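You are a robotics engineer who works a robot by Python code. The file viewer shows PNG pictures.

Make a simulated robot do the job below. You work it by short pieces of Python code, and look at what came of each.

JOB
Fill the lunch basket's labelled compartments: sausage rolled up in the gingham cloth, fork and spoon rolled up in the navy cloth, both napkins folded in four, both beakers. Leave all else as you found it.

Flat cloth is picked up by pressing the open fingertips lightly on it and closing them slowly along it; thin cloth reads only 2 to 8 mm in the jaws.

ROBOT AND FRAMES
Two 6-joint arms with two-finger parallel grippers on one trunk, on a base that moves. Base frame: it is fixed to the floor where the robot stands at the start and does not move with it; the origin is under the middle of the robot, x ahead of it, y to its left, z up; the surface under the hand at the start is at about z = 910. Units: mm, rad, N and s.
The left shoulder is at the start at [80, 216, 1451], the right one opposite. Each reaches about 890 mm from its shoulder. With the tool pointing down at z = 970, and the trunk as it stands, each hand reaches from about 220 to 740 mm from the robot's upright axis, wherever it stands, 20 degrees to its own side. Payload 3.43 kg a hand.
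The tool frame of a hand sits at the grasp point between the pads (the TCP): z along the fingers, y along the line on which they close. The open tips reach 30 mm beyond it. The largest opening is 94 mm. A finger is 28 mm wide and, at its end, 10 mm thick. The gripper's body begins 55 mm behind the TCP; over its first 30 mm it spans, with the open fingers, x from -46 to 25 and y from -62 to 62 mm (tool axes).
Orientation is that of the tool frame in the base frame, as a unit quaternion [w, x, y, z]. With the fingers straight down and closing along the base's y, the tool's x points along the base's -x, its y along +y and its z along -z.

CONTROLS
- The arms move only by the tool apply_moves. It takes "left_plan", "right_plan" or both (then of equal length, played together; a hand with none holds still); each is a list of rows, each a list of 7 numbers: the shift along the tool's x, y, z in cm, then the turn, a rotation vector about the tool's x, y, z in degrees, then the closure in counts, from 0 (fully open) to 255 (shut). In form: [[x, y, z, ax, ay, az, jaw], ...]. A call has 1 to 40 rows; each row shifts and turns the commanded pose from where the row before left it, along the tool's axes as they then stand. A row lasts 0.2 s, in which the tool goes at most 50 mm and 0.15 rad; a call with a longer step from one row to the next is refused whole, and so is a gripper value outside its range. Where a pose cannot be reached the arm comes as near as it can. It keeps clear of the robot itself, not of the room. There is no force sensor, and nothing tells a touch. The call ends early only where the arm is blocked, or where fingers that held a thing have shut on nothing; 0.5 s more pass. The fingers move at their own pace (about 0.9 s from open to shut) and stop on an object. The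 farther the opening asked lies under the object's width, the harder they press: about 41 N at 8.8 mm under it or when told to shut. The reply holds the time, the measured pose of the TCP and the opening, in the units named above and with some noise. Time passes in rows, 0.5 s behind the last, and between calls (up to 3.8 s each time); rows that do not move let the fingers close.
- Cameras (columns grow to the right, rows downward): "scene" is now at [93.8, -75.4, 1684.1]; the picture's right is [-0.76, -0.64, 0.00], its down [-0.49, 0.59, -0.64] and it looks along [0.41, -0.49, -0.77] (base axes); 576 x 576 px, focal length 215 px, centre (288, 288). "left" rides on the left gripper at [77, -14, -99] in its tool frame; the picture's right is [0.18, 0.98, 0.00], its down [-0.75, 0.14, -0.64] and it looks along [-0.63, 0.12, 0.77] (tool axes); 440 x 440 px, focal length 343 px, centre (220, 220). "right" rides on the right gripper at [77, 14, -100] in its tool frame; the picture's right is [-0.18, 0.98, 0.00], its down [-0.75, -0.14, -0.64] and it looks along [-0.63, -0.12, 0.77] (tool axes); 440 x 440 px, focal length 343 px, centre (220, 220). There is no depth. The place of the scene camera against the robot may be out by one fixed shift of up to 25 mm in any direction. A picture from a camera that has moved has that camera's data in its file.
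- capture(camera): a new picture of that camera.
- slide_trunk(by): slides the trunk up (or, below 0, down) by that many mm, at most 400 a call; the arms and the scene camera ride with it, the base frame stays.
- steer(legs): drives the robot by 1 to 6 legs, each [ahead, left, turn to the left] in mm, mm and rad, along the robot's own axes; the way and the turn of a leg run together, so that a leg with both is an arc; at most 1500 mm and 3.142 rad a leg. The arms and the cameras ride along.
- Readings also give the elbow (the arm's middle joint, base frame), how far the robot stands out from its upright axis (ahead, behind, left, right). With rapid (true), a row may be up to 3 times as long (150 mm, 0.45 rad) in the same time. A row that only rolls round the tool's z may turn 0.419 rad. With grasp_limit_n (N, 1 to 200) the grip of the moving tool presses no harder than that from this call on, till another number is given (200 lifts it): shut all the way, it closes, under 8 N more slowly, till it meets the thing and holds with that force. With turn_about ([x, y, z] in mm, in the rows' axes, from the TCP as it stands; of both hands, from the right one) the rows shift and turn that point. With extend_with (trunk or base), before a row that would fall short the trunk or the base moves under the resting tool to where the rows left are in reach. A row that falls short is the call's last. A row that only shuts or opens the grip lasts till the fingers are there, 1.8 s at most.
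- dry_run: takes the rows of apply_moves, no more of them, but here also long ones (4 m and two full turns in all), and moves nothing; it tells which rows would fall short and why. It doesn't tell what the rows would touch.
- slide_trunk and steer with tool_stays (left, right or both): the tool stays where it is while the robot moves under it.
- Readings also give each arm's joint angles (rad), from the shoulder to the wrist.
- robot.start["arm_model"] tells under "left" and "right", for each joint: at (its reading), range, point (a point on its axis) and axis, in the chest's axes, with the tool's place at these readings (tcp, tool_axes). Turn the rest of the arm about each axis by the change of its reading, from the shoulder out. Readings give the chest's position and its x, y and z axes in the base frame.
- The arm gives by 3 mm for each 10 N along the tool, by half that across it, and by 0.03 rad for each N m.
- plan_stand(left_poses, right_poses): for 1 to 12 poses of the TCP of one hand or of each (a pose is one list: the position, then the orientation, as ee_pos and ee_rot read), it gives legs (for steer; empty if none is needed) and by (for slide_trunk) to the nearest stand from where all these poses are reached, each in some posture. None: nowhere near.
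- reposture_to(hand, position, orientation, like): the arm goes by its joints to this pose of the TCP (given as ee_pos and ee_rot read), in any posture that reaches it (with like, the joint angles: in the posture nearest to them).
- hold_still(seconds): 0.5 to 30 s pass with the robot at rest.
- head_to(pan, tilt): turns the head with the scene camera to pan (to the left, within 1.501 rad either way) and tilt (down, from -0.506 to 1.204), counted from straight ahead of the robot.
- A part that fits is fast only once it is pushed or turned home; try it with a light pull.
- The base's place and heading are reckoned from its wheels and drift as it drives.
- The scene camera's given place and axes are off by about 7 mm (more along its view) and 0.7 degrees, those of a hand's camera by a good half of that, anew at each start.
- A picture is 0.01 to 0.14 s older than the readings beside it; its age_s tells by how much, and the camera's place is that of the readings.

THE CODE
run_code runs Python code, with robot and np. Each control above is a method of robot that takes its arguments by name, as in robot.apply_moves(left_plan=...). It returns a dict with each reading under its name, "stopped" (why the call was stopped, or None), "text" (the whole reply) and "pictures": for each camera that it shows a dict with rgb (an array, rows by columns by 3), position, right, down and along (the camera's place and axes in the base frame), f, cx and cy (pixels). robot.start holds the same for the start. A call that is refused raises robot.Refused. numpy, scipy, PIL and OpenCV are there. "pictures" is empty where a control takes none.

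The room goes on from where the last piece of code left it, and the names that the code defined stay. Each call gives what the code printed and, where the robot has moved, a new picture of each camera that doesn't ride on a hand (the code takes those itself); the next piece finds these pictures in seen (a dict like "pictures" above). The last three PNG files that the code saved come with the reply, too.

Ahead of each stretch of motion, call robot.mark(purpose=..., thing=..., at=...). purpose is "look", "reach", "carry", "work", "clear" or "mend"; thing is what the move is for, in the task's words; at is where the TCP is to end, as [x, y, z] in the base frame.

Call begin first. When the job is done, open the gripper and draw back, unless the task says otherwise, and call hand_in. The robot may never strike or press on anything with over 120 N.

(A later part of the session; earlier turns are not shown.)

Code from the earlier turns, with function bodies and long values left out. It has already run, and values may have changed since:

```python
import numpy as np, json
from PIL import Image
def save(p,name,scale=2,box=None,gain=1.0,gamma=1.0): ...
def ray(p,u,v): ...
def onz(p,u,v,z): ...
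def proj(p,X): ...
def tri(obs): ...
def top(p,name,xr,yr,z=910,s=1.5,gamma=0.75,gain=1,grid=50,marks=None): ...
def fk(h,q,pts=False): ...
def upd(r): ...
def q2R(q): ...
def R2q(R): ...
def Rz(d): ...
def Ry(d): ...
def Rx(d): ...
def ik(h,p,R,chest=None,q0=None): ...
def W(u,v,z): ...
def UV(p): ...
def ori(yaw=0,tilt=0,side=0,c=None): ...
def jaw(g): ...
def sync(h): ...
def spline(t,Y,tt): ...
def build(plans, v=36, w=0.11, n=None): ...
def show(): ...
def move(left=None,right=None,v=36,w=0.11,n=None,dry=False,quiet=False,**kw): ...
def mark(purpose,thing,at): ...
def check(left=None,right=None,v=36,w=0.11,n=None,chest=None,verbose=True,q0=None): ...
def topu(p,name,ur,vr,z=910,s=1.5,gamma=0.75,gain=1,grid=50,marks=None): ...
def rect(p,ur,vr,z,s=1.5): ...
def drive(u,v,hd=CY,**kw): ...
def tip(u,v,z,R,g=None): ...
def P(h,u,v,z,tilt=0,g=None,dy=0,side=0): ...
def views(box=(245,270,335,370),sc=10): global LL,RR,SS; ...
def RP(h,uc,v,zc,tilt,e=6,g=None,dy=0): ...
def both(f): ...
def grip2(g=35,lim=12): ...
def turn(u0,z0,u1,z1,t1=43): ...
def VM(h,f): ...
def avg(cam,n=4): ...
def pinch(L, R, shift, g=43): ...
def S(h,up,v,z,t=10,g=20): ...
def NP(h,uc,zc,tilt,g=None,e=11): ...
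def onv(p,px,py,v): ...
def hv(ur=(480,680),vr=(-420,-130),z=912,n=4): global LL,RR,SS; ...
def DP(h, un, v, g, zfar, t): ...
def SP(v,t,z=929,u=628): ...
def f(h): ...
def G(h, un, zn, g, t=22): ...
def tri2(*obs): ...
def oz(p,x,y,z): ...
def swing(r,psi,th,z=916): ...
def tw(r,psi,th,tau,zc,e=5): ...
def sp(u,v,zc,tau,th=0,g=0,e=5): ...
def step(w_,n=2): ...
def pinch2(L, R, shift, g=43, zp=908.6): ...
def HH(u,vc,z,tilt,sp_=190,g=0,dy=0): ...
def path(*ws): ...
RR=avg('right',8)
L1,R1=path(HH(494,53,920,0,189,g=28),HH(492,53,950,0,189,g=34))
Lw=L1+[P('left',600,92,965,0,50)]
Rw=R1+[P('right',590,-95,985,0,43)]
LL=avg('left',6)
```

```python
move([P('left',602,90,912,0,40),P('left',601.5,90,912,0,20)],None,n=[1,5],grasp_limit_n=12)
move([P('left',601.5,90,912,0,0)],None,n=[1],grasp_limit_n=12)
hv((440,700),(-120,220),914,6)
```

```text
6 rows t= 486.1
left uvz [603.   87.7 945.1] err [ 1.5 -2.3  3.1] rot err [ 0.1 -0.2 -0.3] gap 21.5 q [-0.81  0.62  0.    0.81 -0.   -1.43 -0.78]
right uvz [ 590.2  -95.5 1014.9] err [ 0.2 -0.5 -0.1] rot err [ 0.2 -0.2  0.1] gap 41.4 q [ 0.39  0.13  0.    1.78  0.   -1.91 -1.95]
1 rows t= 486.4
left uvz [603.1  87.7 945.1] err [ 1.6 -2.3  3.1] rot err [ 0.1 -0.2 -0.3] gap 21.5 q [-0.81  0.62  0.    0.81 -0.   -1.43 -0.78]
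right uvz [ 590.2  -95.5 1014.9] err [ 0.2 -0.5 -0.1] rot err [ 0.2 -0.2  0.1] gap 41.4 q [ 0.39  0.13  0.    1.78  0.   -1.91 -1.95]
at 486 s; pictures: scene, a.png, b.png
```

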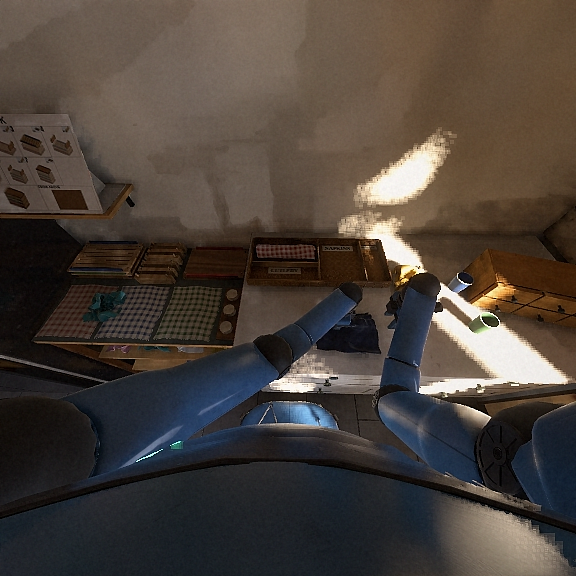

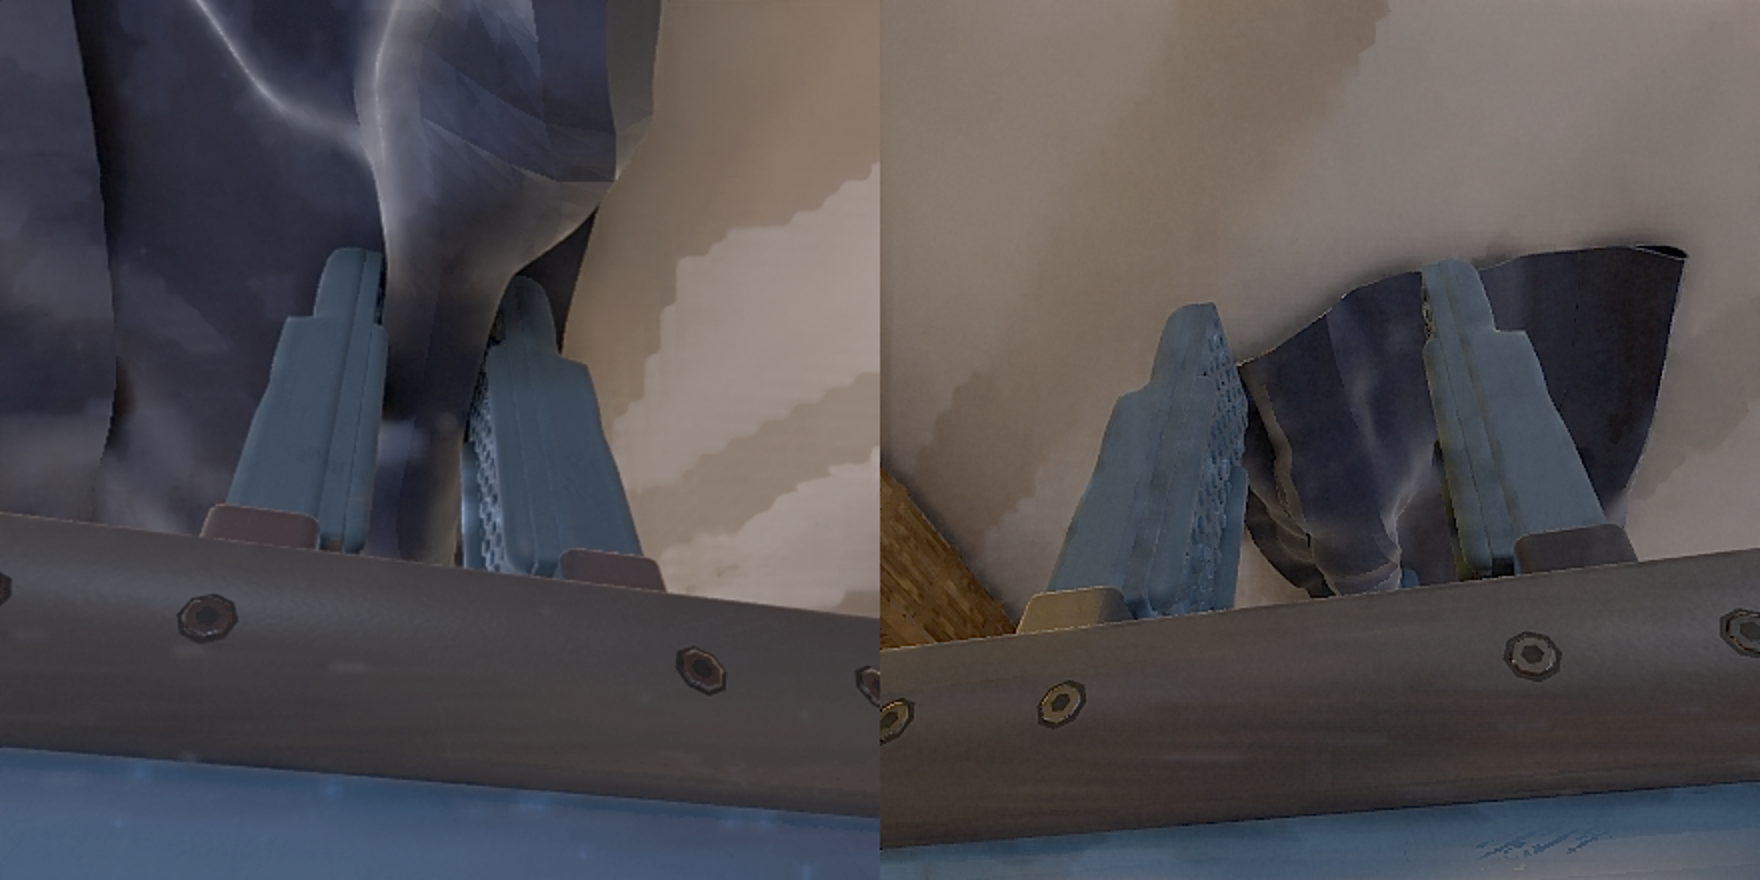

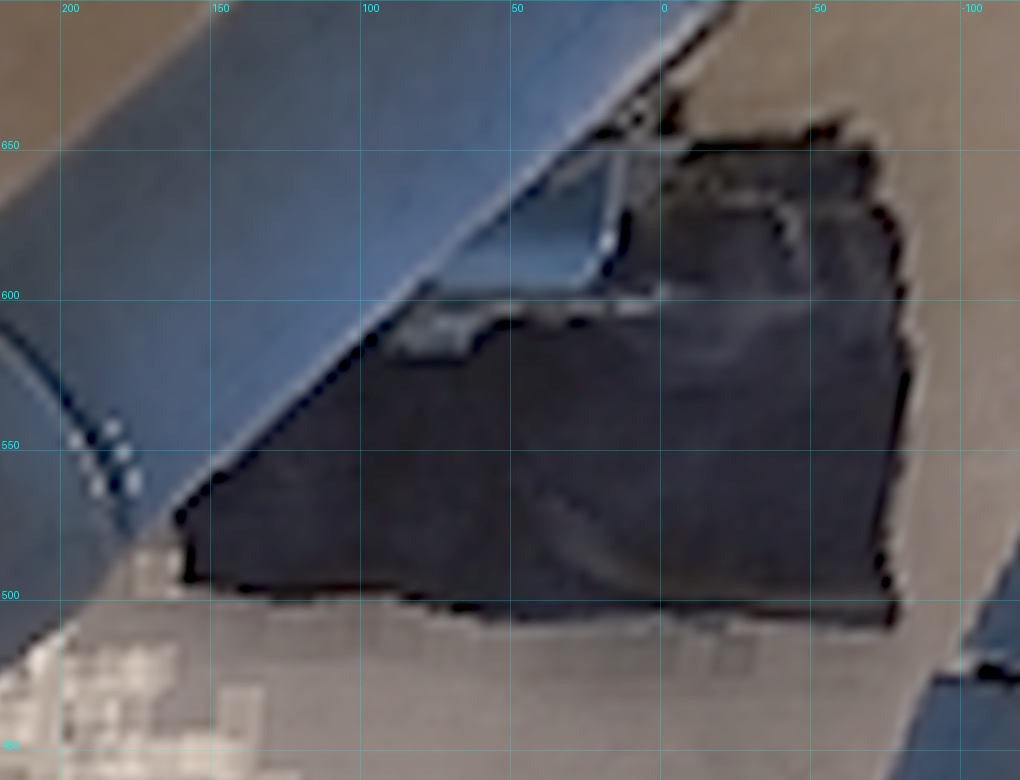

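```python
move([P('left',602.5,88.5,914.5,0,0)],None,n=[2],grasp_limit_n=25)
mark('work','fork and spoon',W(612,110,990))
move([P('left',604,92,925,0,0),P('left',615,115,960,0,0)],None,v=[8,16])
hv((440,700),(-100,240),930,6)
```

```text
2 rows t= 487.3
left uvz [603.1  86.9 945.9] err [ 0.6 -1.6  1.4] rot err [ 0.1 -0.3 -0.3] gap 18.5 q [-0.81  0.63  0.    0.8  -0.01 -1.43 -0.78]
right uvz [ 590.3  -95.3 1015. ] err [ 0.3 -0.3  0. ] rot err [ 0.2 -0.2  0.1] gap 41.4 q [ 0.39  0.13  0.    1.78  0.   -1.91 -1.95]
5 rows t= 488.8
left uvz [614.8 114.8 987.7] err [-0.2 -0.2 -2.3] rot err [ 0.4 -0.1 -0.3] gap 18.1 q [-0.76  0.55  0.    1.07 -0.   -1.62 -0.83]
right uvz [ 591.1  -95.7 1014.7] err [ 1.1 -0.7 -0.3] rot err [ 0.2 -0.2  0.1] gap 41.4 q [ 0.39  0.13  0.    1.79  0.   -1.91 -1.95]
at 489 s; pictures: scene, a.png, b.png
```

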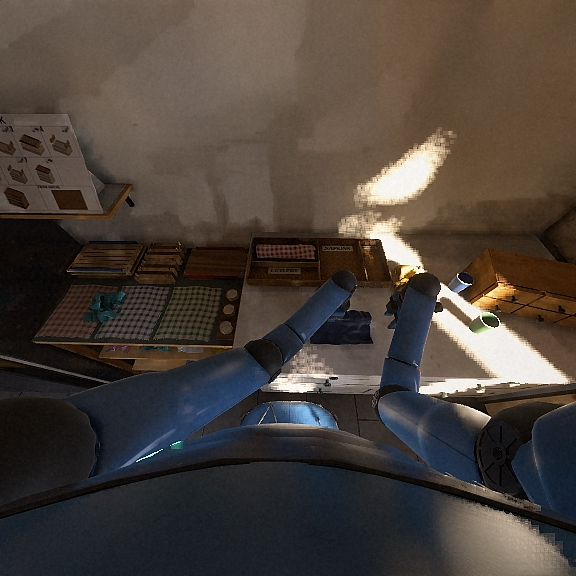

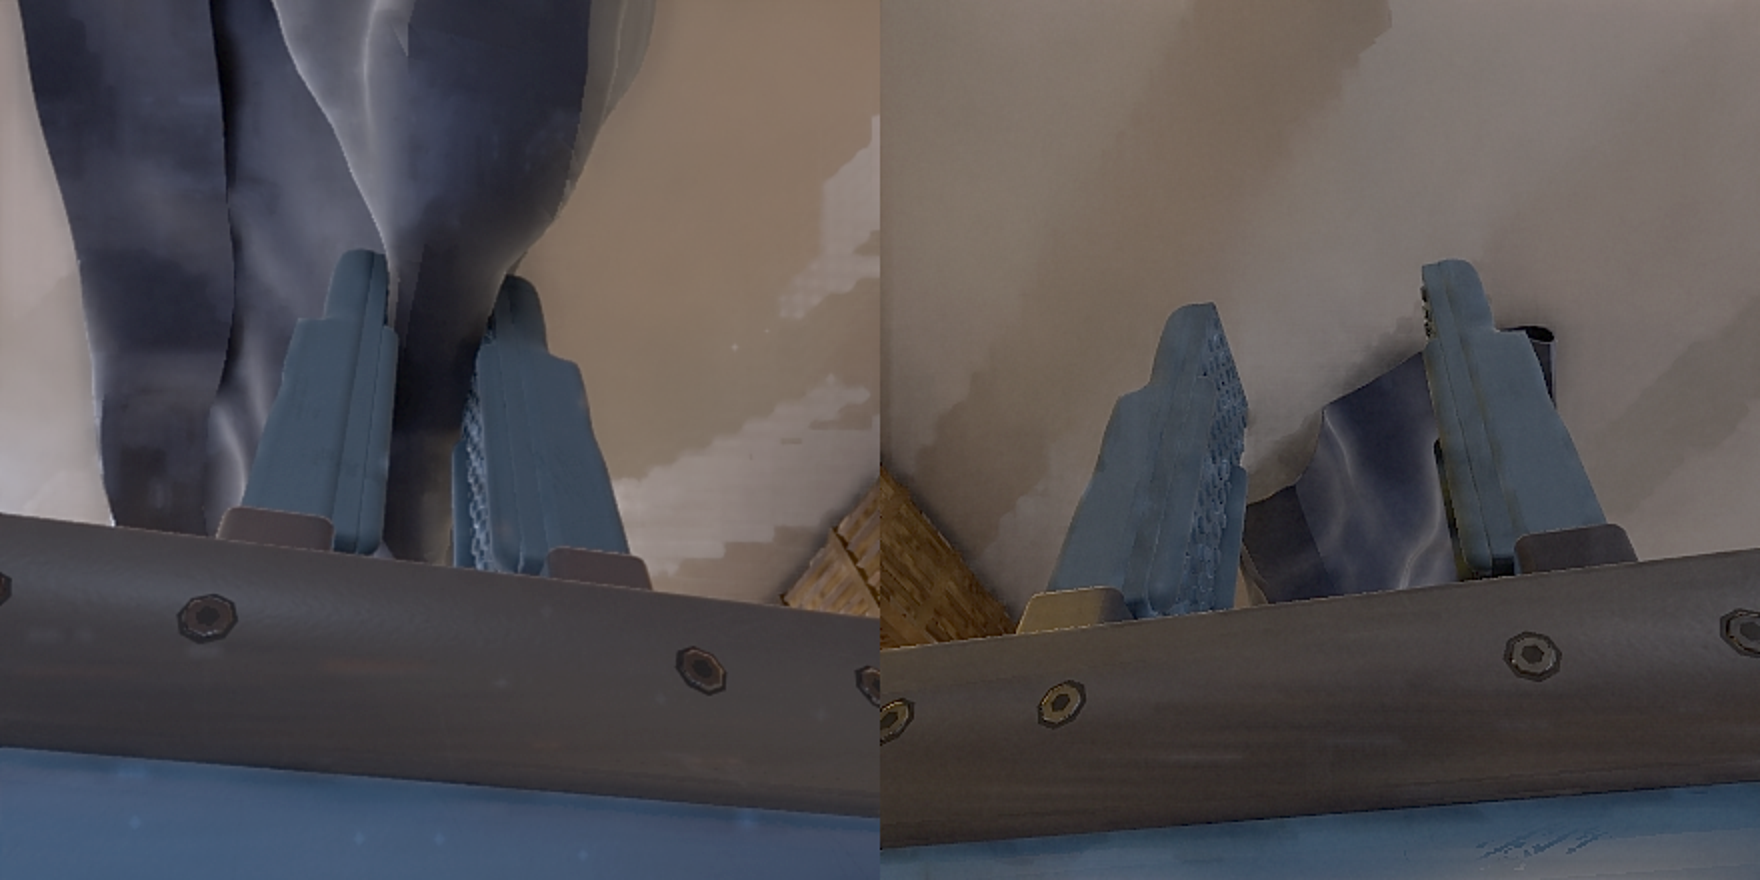

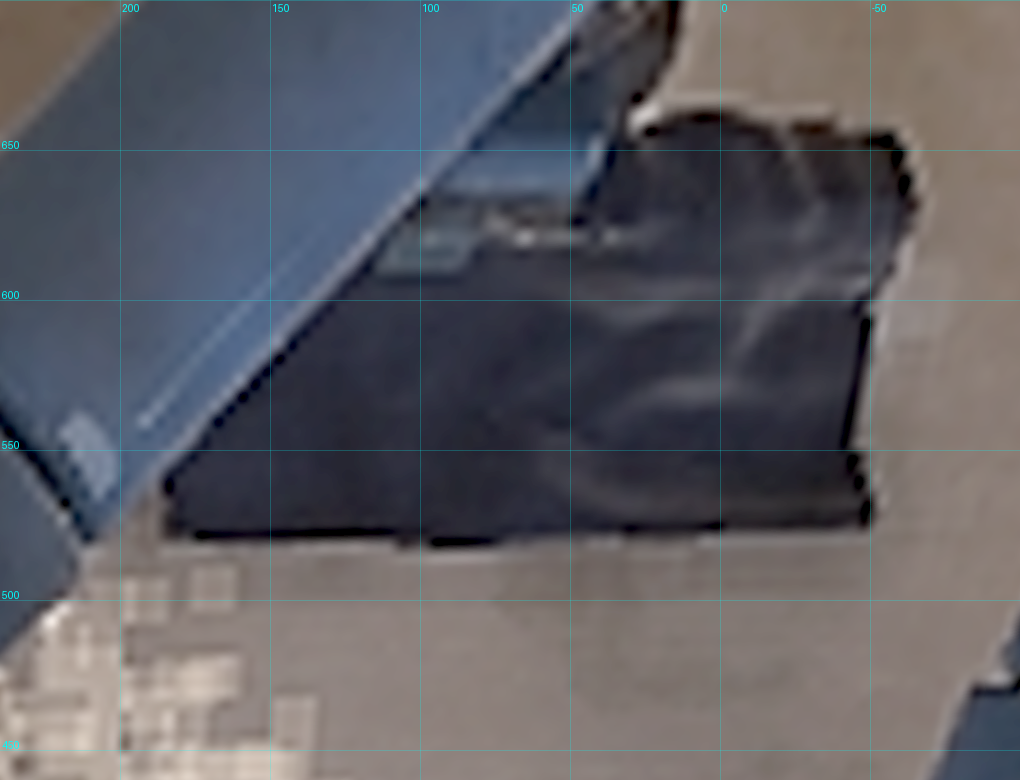

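```python
Lw=[P('left',655,200,1025,6,0),P('left',692,280,1085,15,0)]
Rw=[P('right',610,-20,985,0,43),P('right',630,70,985,0,43)]
L2=[P('left',672,288,1058,11,0),P('left',600,292,985,0,0),P('left',532,292,918,0,0)]
print(check(Lw+L2,None,v=26))
mark('work','fork and spoon',L2[-1][0])
move(Lw,Rw,v=26)
robot.hold_still(seconds=1.0)
SS=avg('scene',8);LL=avg('left',4);RR=avg('right',4)
save(SS,'b.png',4,(210,220,420,390),gamma=.6,gain=1.2)
Image.fromarray(np.hstack([(((LL['rgb']/255)**.6)*255).astype(np.uint8),(((RR['rgb']/255)**.6)*255).astype(np.uint8)])).resize((1760,880),Image.BICUBIC).save('a.png')
```

```text
left 20 rows; bad [] [] qmin [-0.76  0.03  0.    1.07 -0.12 -1.91 -1.17] qmax [-0.45  0.55  0.    1.73 -0.   -1.63 -0.83] maxstep 0.09 elbow zmin 1142
True
10 rows t= 491.4
left uvz [ 684.4  278.6 1113.1] err [ 0.2 -1.4 -0.9] rot err [ 0.4  0.1 -0.3] gap 18.1 q [-0.47  0.38  0.    1.72 -0.12 -1.87 -1.17]
right uvz [ 630.5   69.6 1015.3] err [ 0.5 -0.4  0.3] rot err [ 0.1 -0.2  0.1] gap 41.4 q [-0.03  0.16  0.    1.74  0.   -1.9  -1.52]
at 493 s; pictures: scene, b.png, a.png
```

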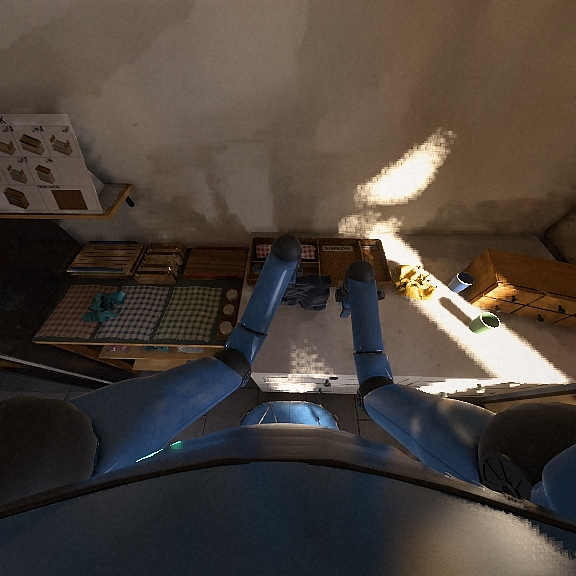

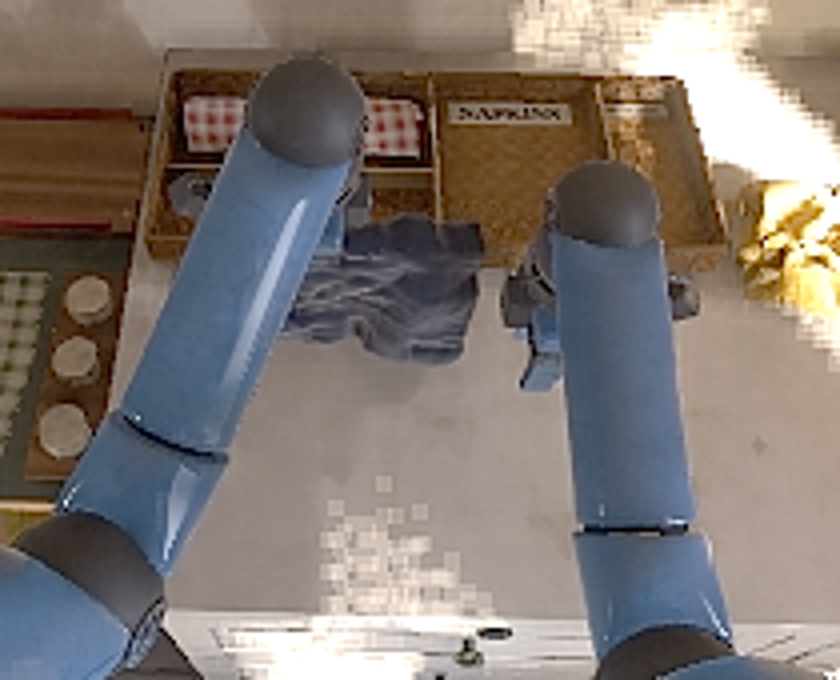

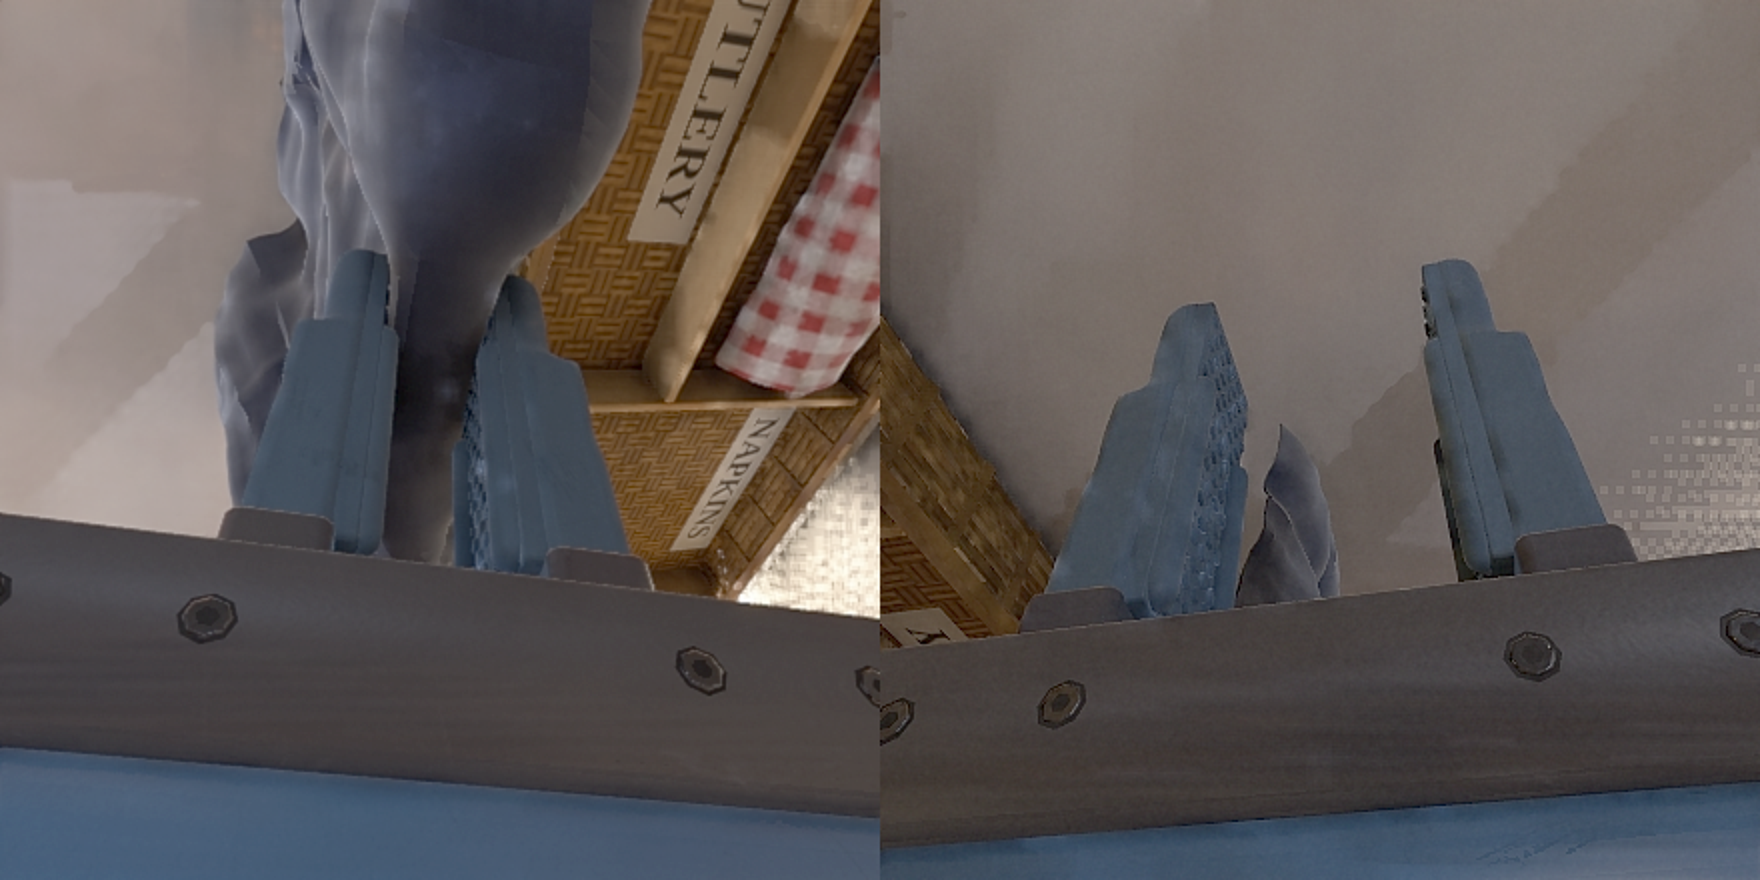

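```python
x,y=(1281-880)/2,425/2
for v_ in (115,125,135,145): print(onv(RR,x,y,v_).round(0))
print(tri2((RR,x,y),(SS,210+460/4,220+360/4)))
save(SS,'b.png',8,(270,260,350,325),gamma=.6,gain=1.3)
```

```text
[653. 115. 954.]
[655. 125. 941.]
[658. 135. 929.]
[661. 145. 916.]
(array([654.8, 122.6, 944.6]), array([0.1, 0.1]))
at 493 s; pictures: b.png
```

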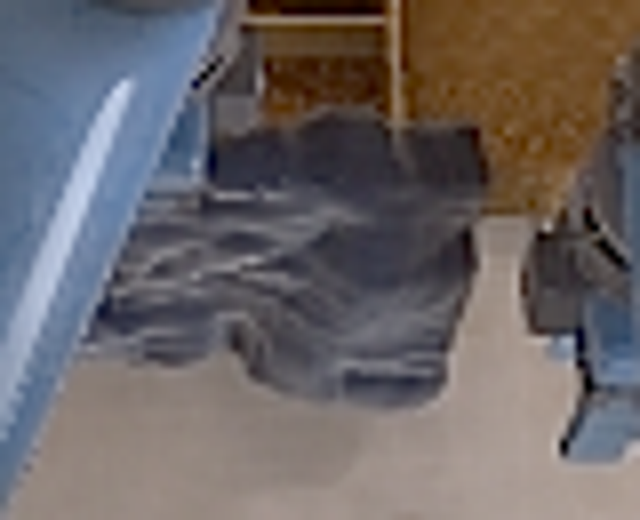

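```python
Lw=[P('left',722,286,1070,13,0),P('left',672,291,1041,9,0),P('left',612,292,987,0,0),P('left',560,292,935,0,0),P('left',545,292,918.3,0,0)]
Rw=[P('right',630,72,985,0,43),P('right',625,80,985,0,43),P('right',612,100,980,0,43),P('right',600,120,975,0,43),P('right',598,125,972,0,43)]
print(check(Lw,Rw,v=[12,16,20,20,10]))
mark('work','fork and spoon',Lw[-1][0])
move(Lw,Rw,v=[12,16,20,20,10])
hv((470,740),(90,420),914,6)
```

```text
left 18 rows; bad [] [] qmin [-0.54  0.06  0.    1.57 -0.12 -1.89 -1.2 ] qmax [-0.42  0.45  0.    1.73 -0.   -1.72 -1.05] maxstep 0.07 elbow zmin 1144
right 18 rows; bad [] [] qmin [-0.18  0.09  0.    1.74  0.   -1.91 -1.52] qmax [-0.03  0.16  0.    1.8   0.   -1.88 -1.37] maxstep 0.02 elbow zmin 1145
True
18 rows t= 497.3
left uvz [544.7 291.4 947.8] err [-0.3 -0.6 -0.5] rot err [ 0.6  0.  -0.3] gap 18.1 q [-0.54  0.06  0.    1.65 -0.   -1.72 -1.05]
right uvz [ 598.7  124.7 1002.5] err [ 0.7 -0.3  0.5] rot err [ 0.2 -0.2  0.1] gap 41.4 q [-0.18  0.09  0.    1.8   0.   -1.88 -1.37]
at 497 s; pictures: scene, a.png, b.png
```

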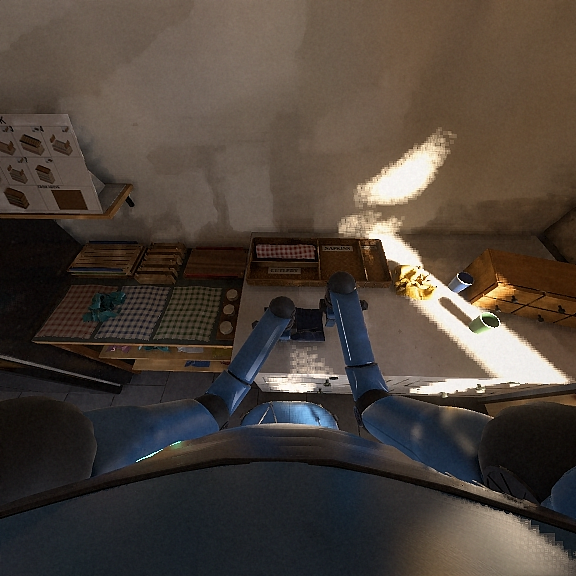

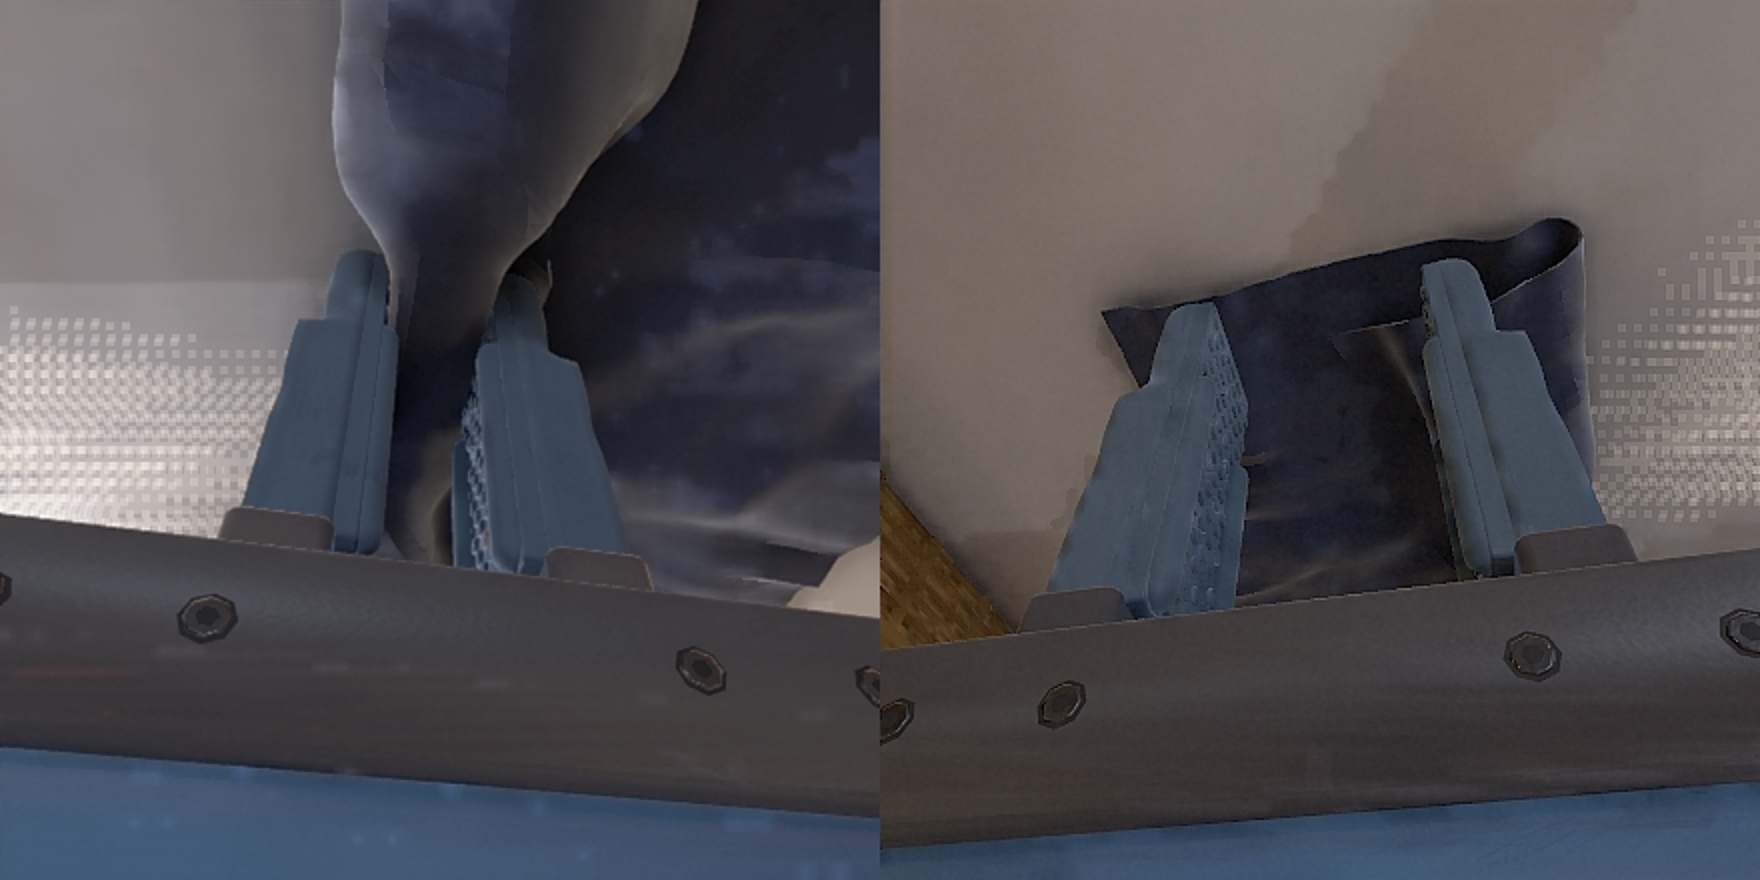

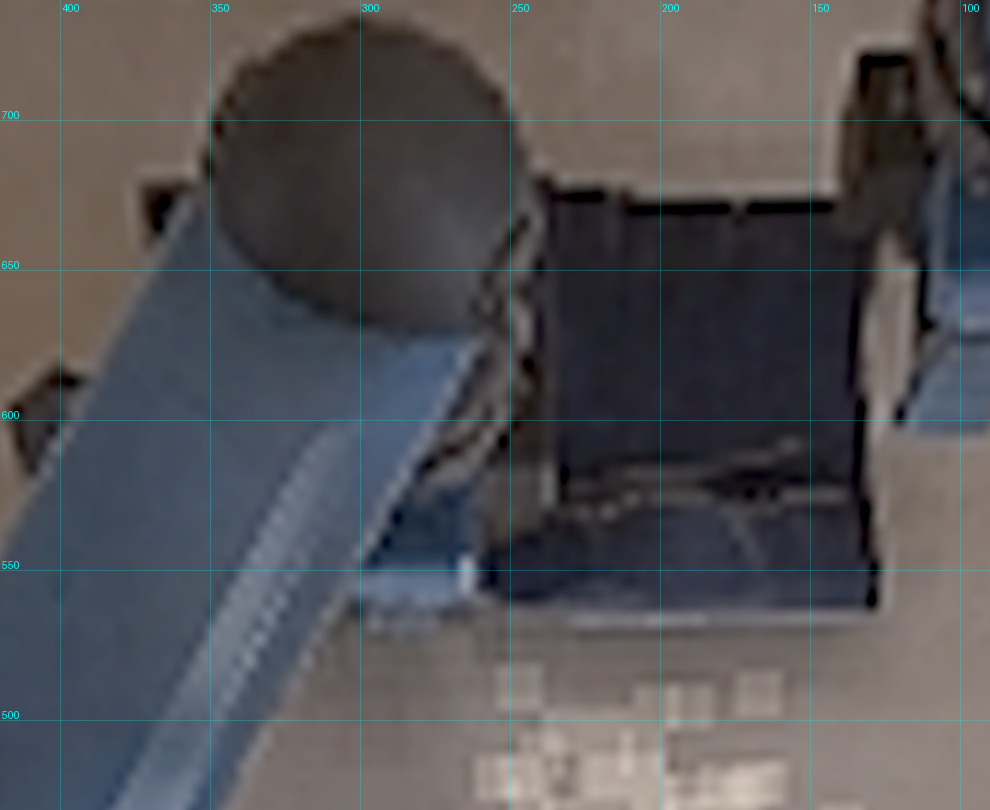

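```python
mark('clear','fork and spoon',W(545,292,975))
move([P('left',545,292,918,0,33)],None,n=[4],quiet=True)
Lw=[P('left',546,293,952,0,38),P('left',632,346,952,0,43)]
Rw=[P('right',610,135,962,0,43),P('right',634,154,952,0,43)]
mark('reach','navy cloth',Lw[-1][0])
move(Lw,Rw,v=[18,30])
hv((470,740),(90,420),914,6)
topu(LL,'a.png',(510,710),(280,410),z=912,s=5,gamma=.55,gain=1.2,grid=20)
topu(RR,'c.png',(510,710),(100,230),z=912,s=5,gamma=.55,gain=1.2,grid=20)
```

```text
6 rows t= 505.7
left uvz [631.4 346.1 982.1] err [-0.6  0.1  0.1] rot err [ 0.3  0.1 -0.3] gap 43.3 q [-0.33  0.23  0.    1.55 -0.   -1.78 -1.26]
right uvz [634.7 153.7 983.1] err [ 0.7 -0.3  1.1] rot err [ 0.2 -0.2  0.1] gap 41.4 q [-0.23  0.19  0.    1.6   0.   -1.79 -1.32]
at 506 s; pictures: scene, b.png, a.png, c.png
```

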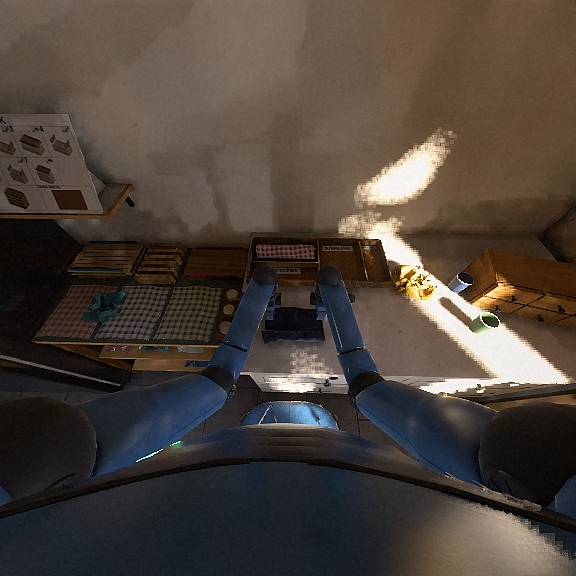

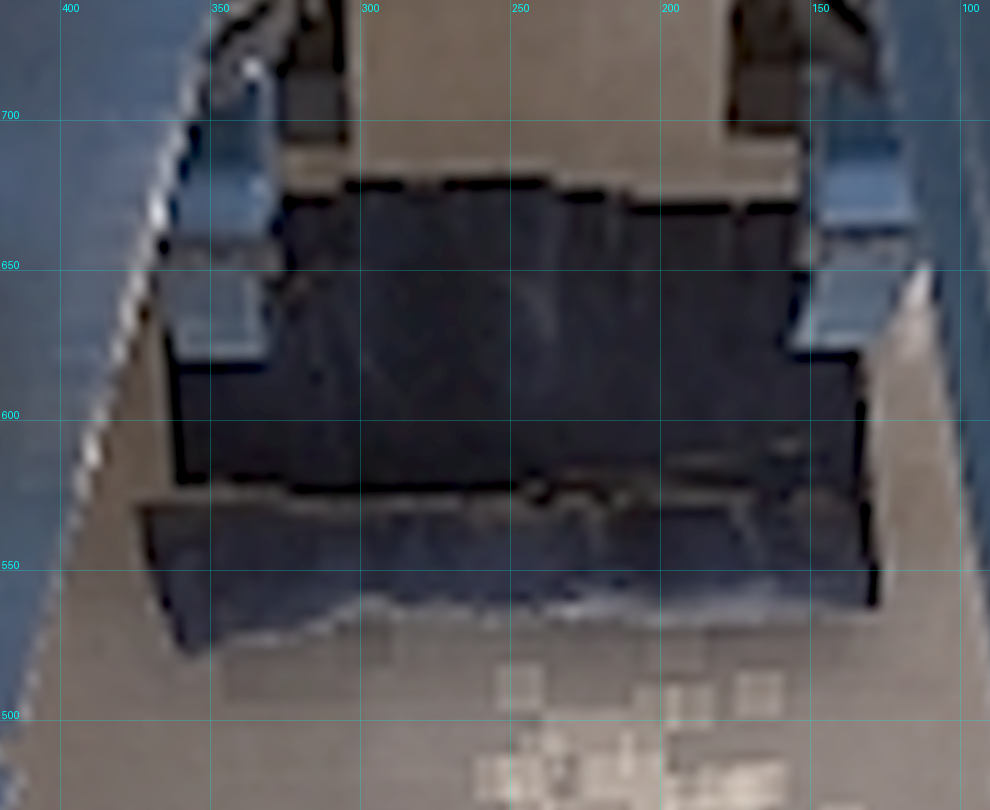

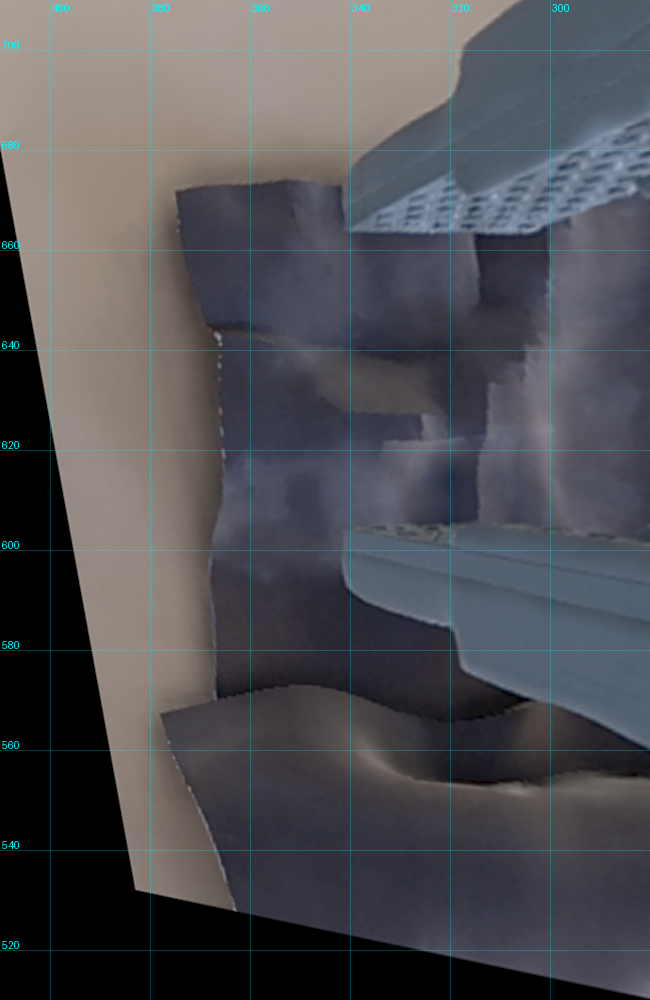

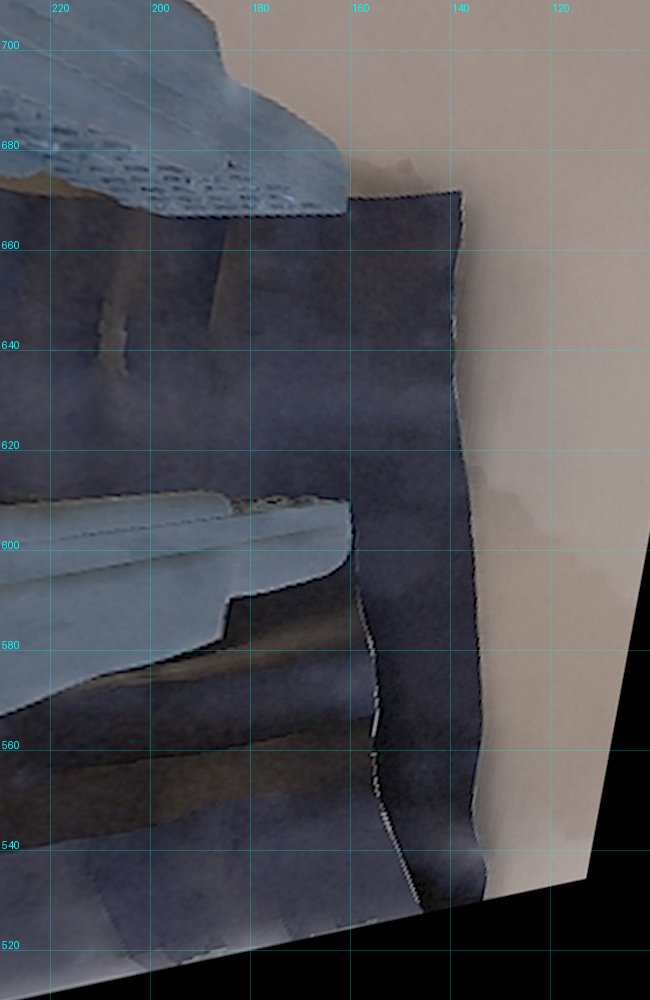

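```python
mark('reach','navy cloth',W(639,348,940))
ok=pinch2((639.3,347,0),(637,160,0),-18,g=43,zp=908.4)
Lw,Rw=path(HH(612,253.5,935,5,187),HH(585,253.5,962,14,188),HH(555,253.5,969,24,188),HH(530,253.5,958,33,188),HH(519,253.5,943,38,188))
print(check(Lw,Rw,v=16))
if ok:
    mark('work','navy cloth',Lw[-1][0])
    move(Lw,Rw,v=16)
hv((440,700),(90,420),925,6)
```

```text
press z [941.3, 941.5]
gaps [3.3, 1.9]
left 13 rows; bad [] [] qmin [-0.71 -0.41  0.    1.46 -0.46 -1.67 -1.25] qmax [-0.34  0.19  0.    2.06 -0.   -1.1  -0.77] maxstep 0.1 elbow zmin 1139
right 13 rows; bad [] [] qmin [-0.61 -0.47  0.    1.52 -0.43 -1.68 -1.3 ] qmax [-0.26  0.15  0.    2.1  -0.   -1.06 -0.83] maxstep 0.09 elbow zmin 1139
True
13 rows t= 512.8
left uvz [499.6 348.  966.4] err [-0.9  0.5 -0.2] rot err [ 0.1 -0.  -0.1] gap 1.9 q [-0.72 -0.42  0.    2.02 -0.46 -1.1  -0.77]
right uvz [501.2 158.9 967.5] err [ 0.6 -0.6  0.9] rot err [0.2 0.  0.2] gap 1.9 q [-0.61 -0.47  0.    2.05 -0.42 -1.05 -0.84]
at 513 s; pictures: scene, a.png, b.png
```

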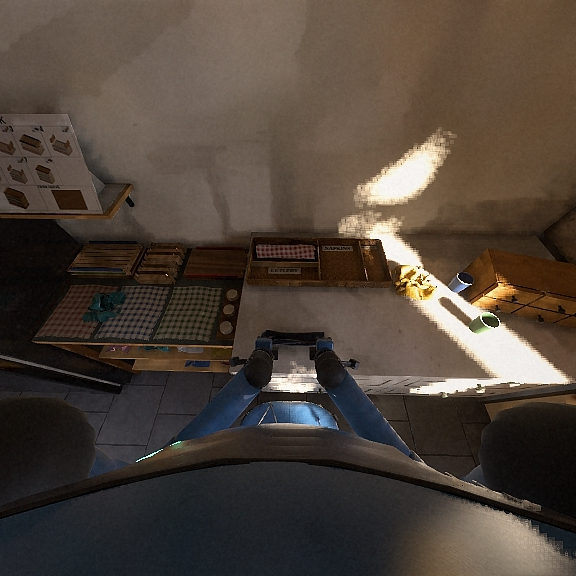

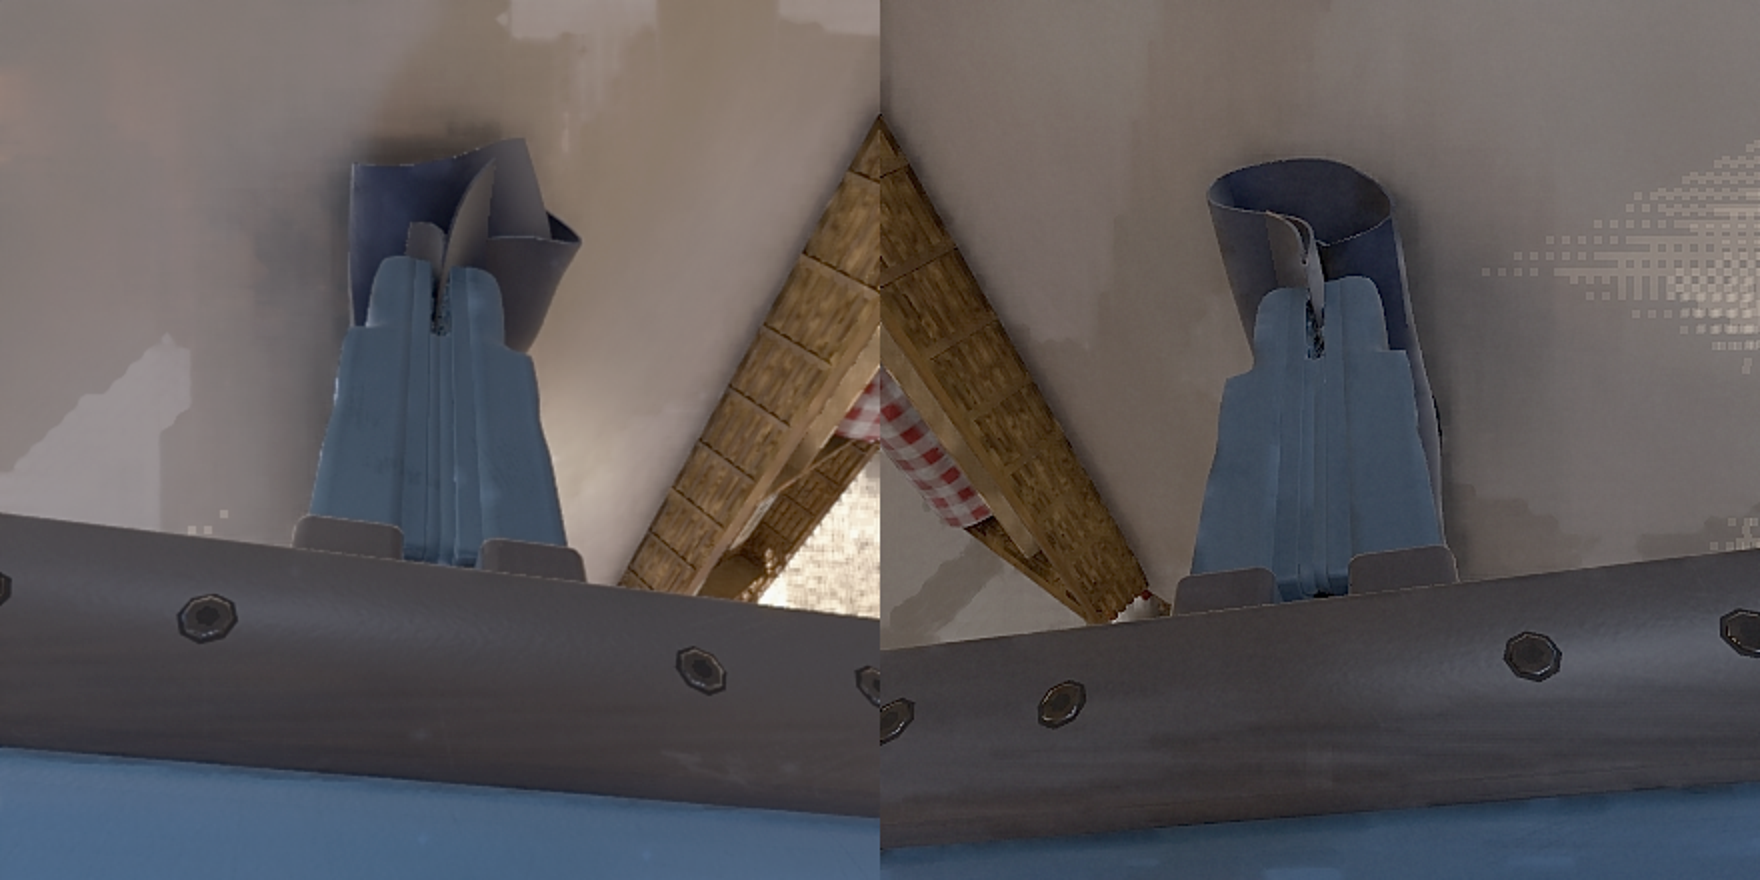

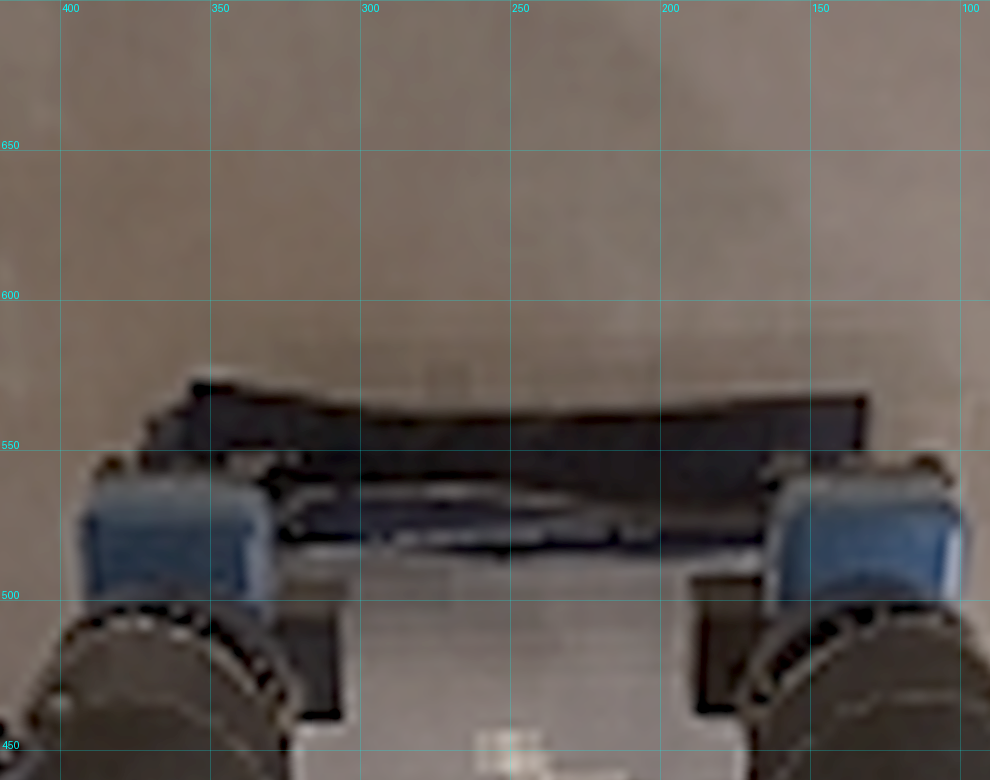

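```python
L1,R1=path(HH(514,253.5,938,38,188),HH(512,253.5,938,38,188,g=26),HH(497,253.5,958,32,180,g=30),HH(535,257,972,0,140,g=44))
print(check(L1,R1,n=[1,3,2,5]))
mark('clear','navy cloth',L1[-1][0])
move(L1,R1,n=[1,3,2,5])
hv((440,640),(90,420),925,6)
```

```text
left 12 rows; bad [] [] qmin [-0.75 -0.43  0.    1.88 -0.47 -1.89 -1.12] qmax [-0.47  0.01  0.    2.12 -0.   -1.1  -0.73] maxstep 0.13 elbow zmin 1139
right 12 rows; bad [] [] qmin [-0.65 -0.49  0.    1.92 -0.45 -1.9  -1.15] qmax [-0.4  -0.02  0.    2.15  0.   -1.05 -0.79] maxstep 0.15 elbow zmin 1139
True
12 rows t= 516.5
left uvz [ 534.5  327.3 1001.2] err [-0.5  0.3 -0.8] rot err [ 0.2 -0.  -0.1] gap 44.0 q [-0.47  0.01  0.    1.89 -0.   -1.89 -1.12]
right uvz [ 535.4  186.  1002.2] err [ 0.4 -1.   0.2] rot err [ 0.1 -0.1  0.1] gap 44.0 q [-0.4  -0.03  0.    1.93  0.   -1.9  -1.16]
at 516 s; pictures: scene, a.png, b.png
```

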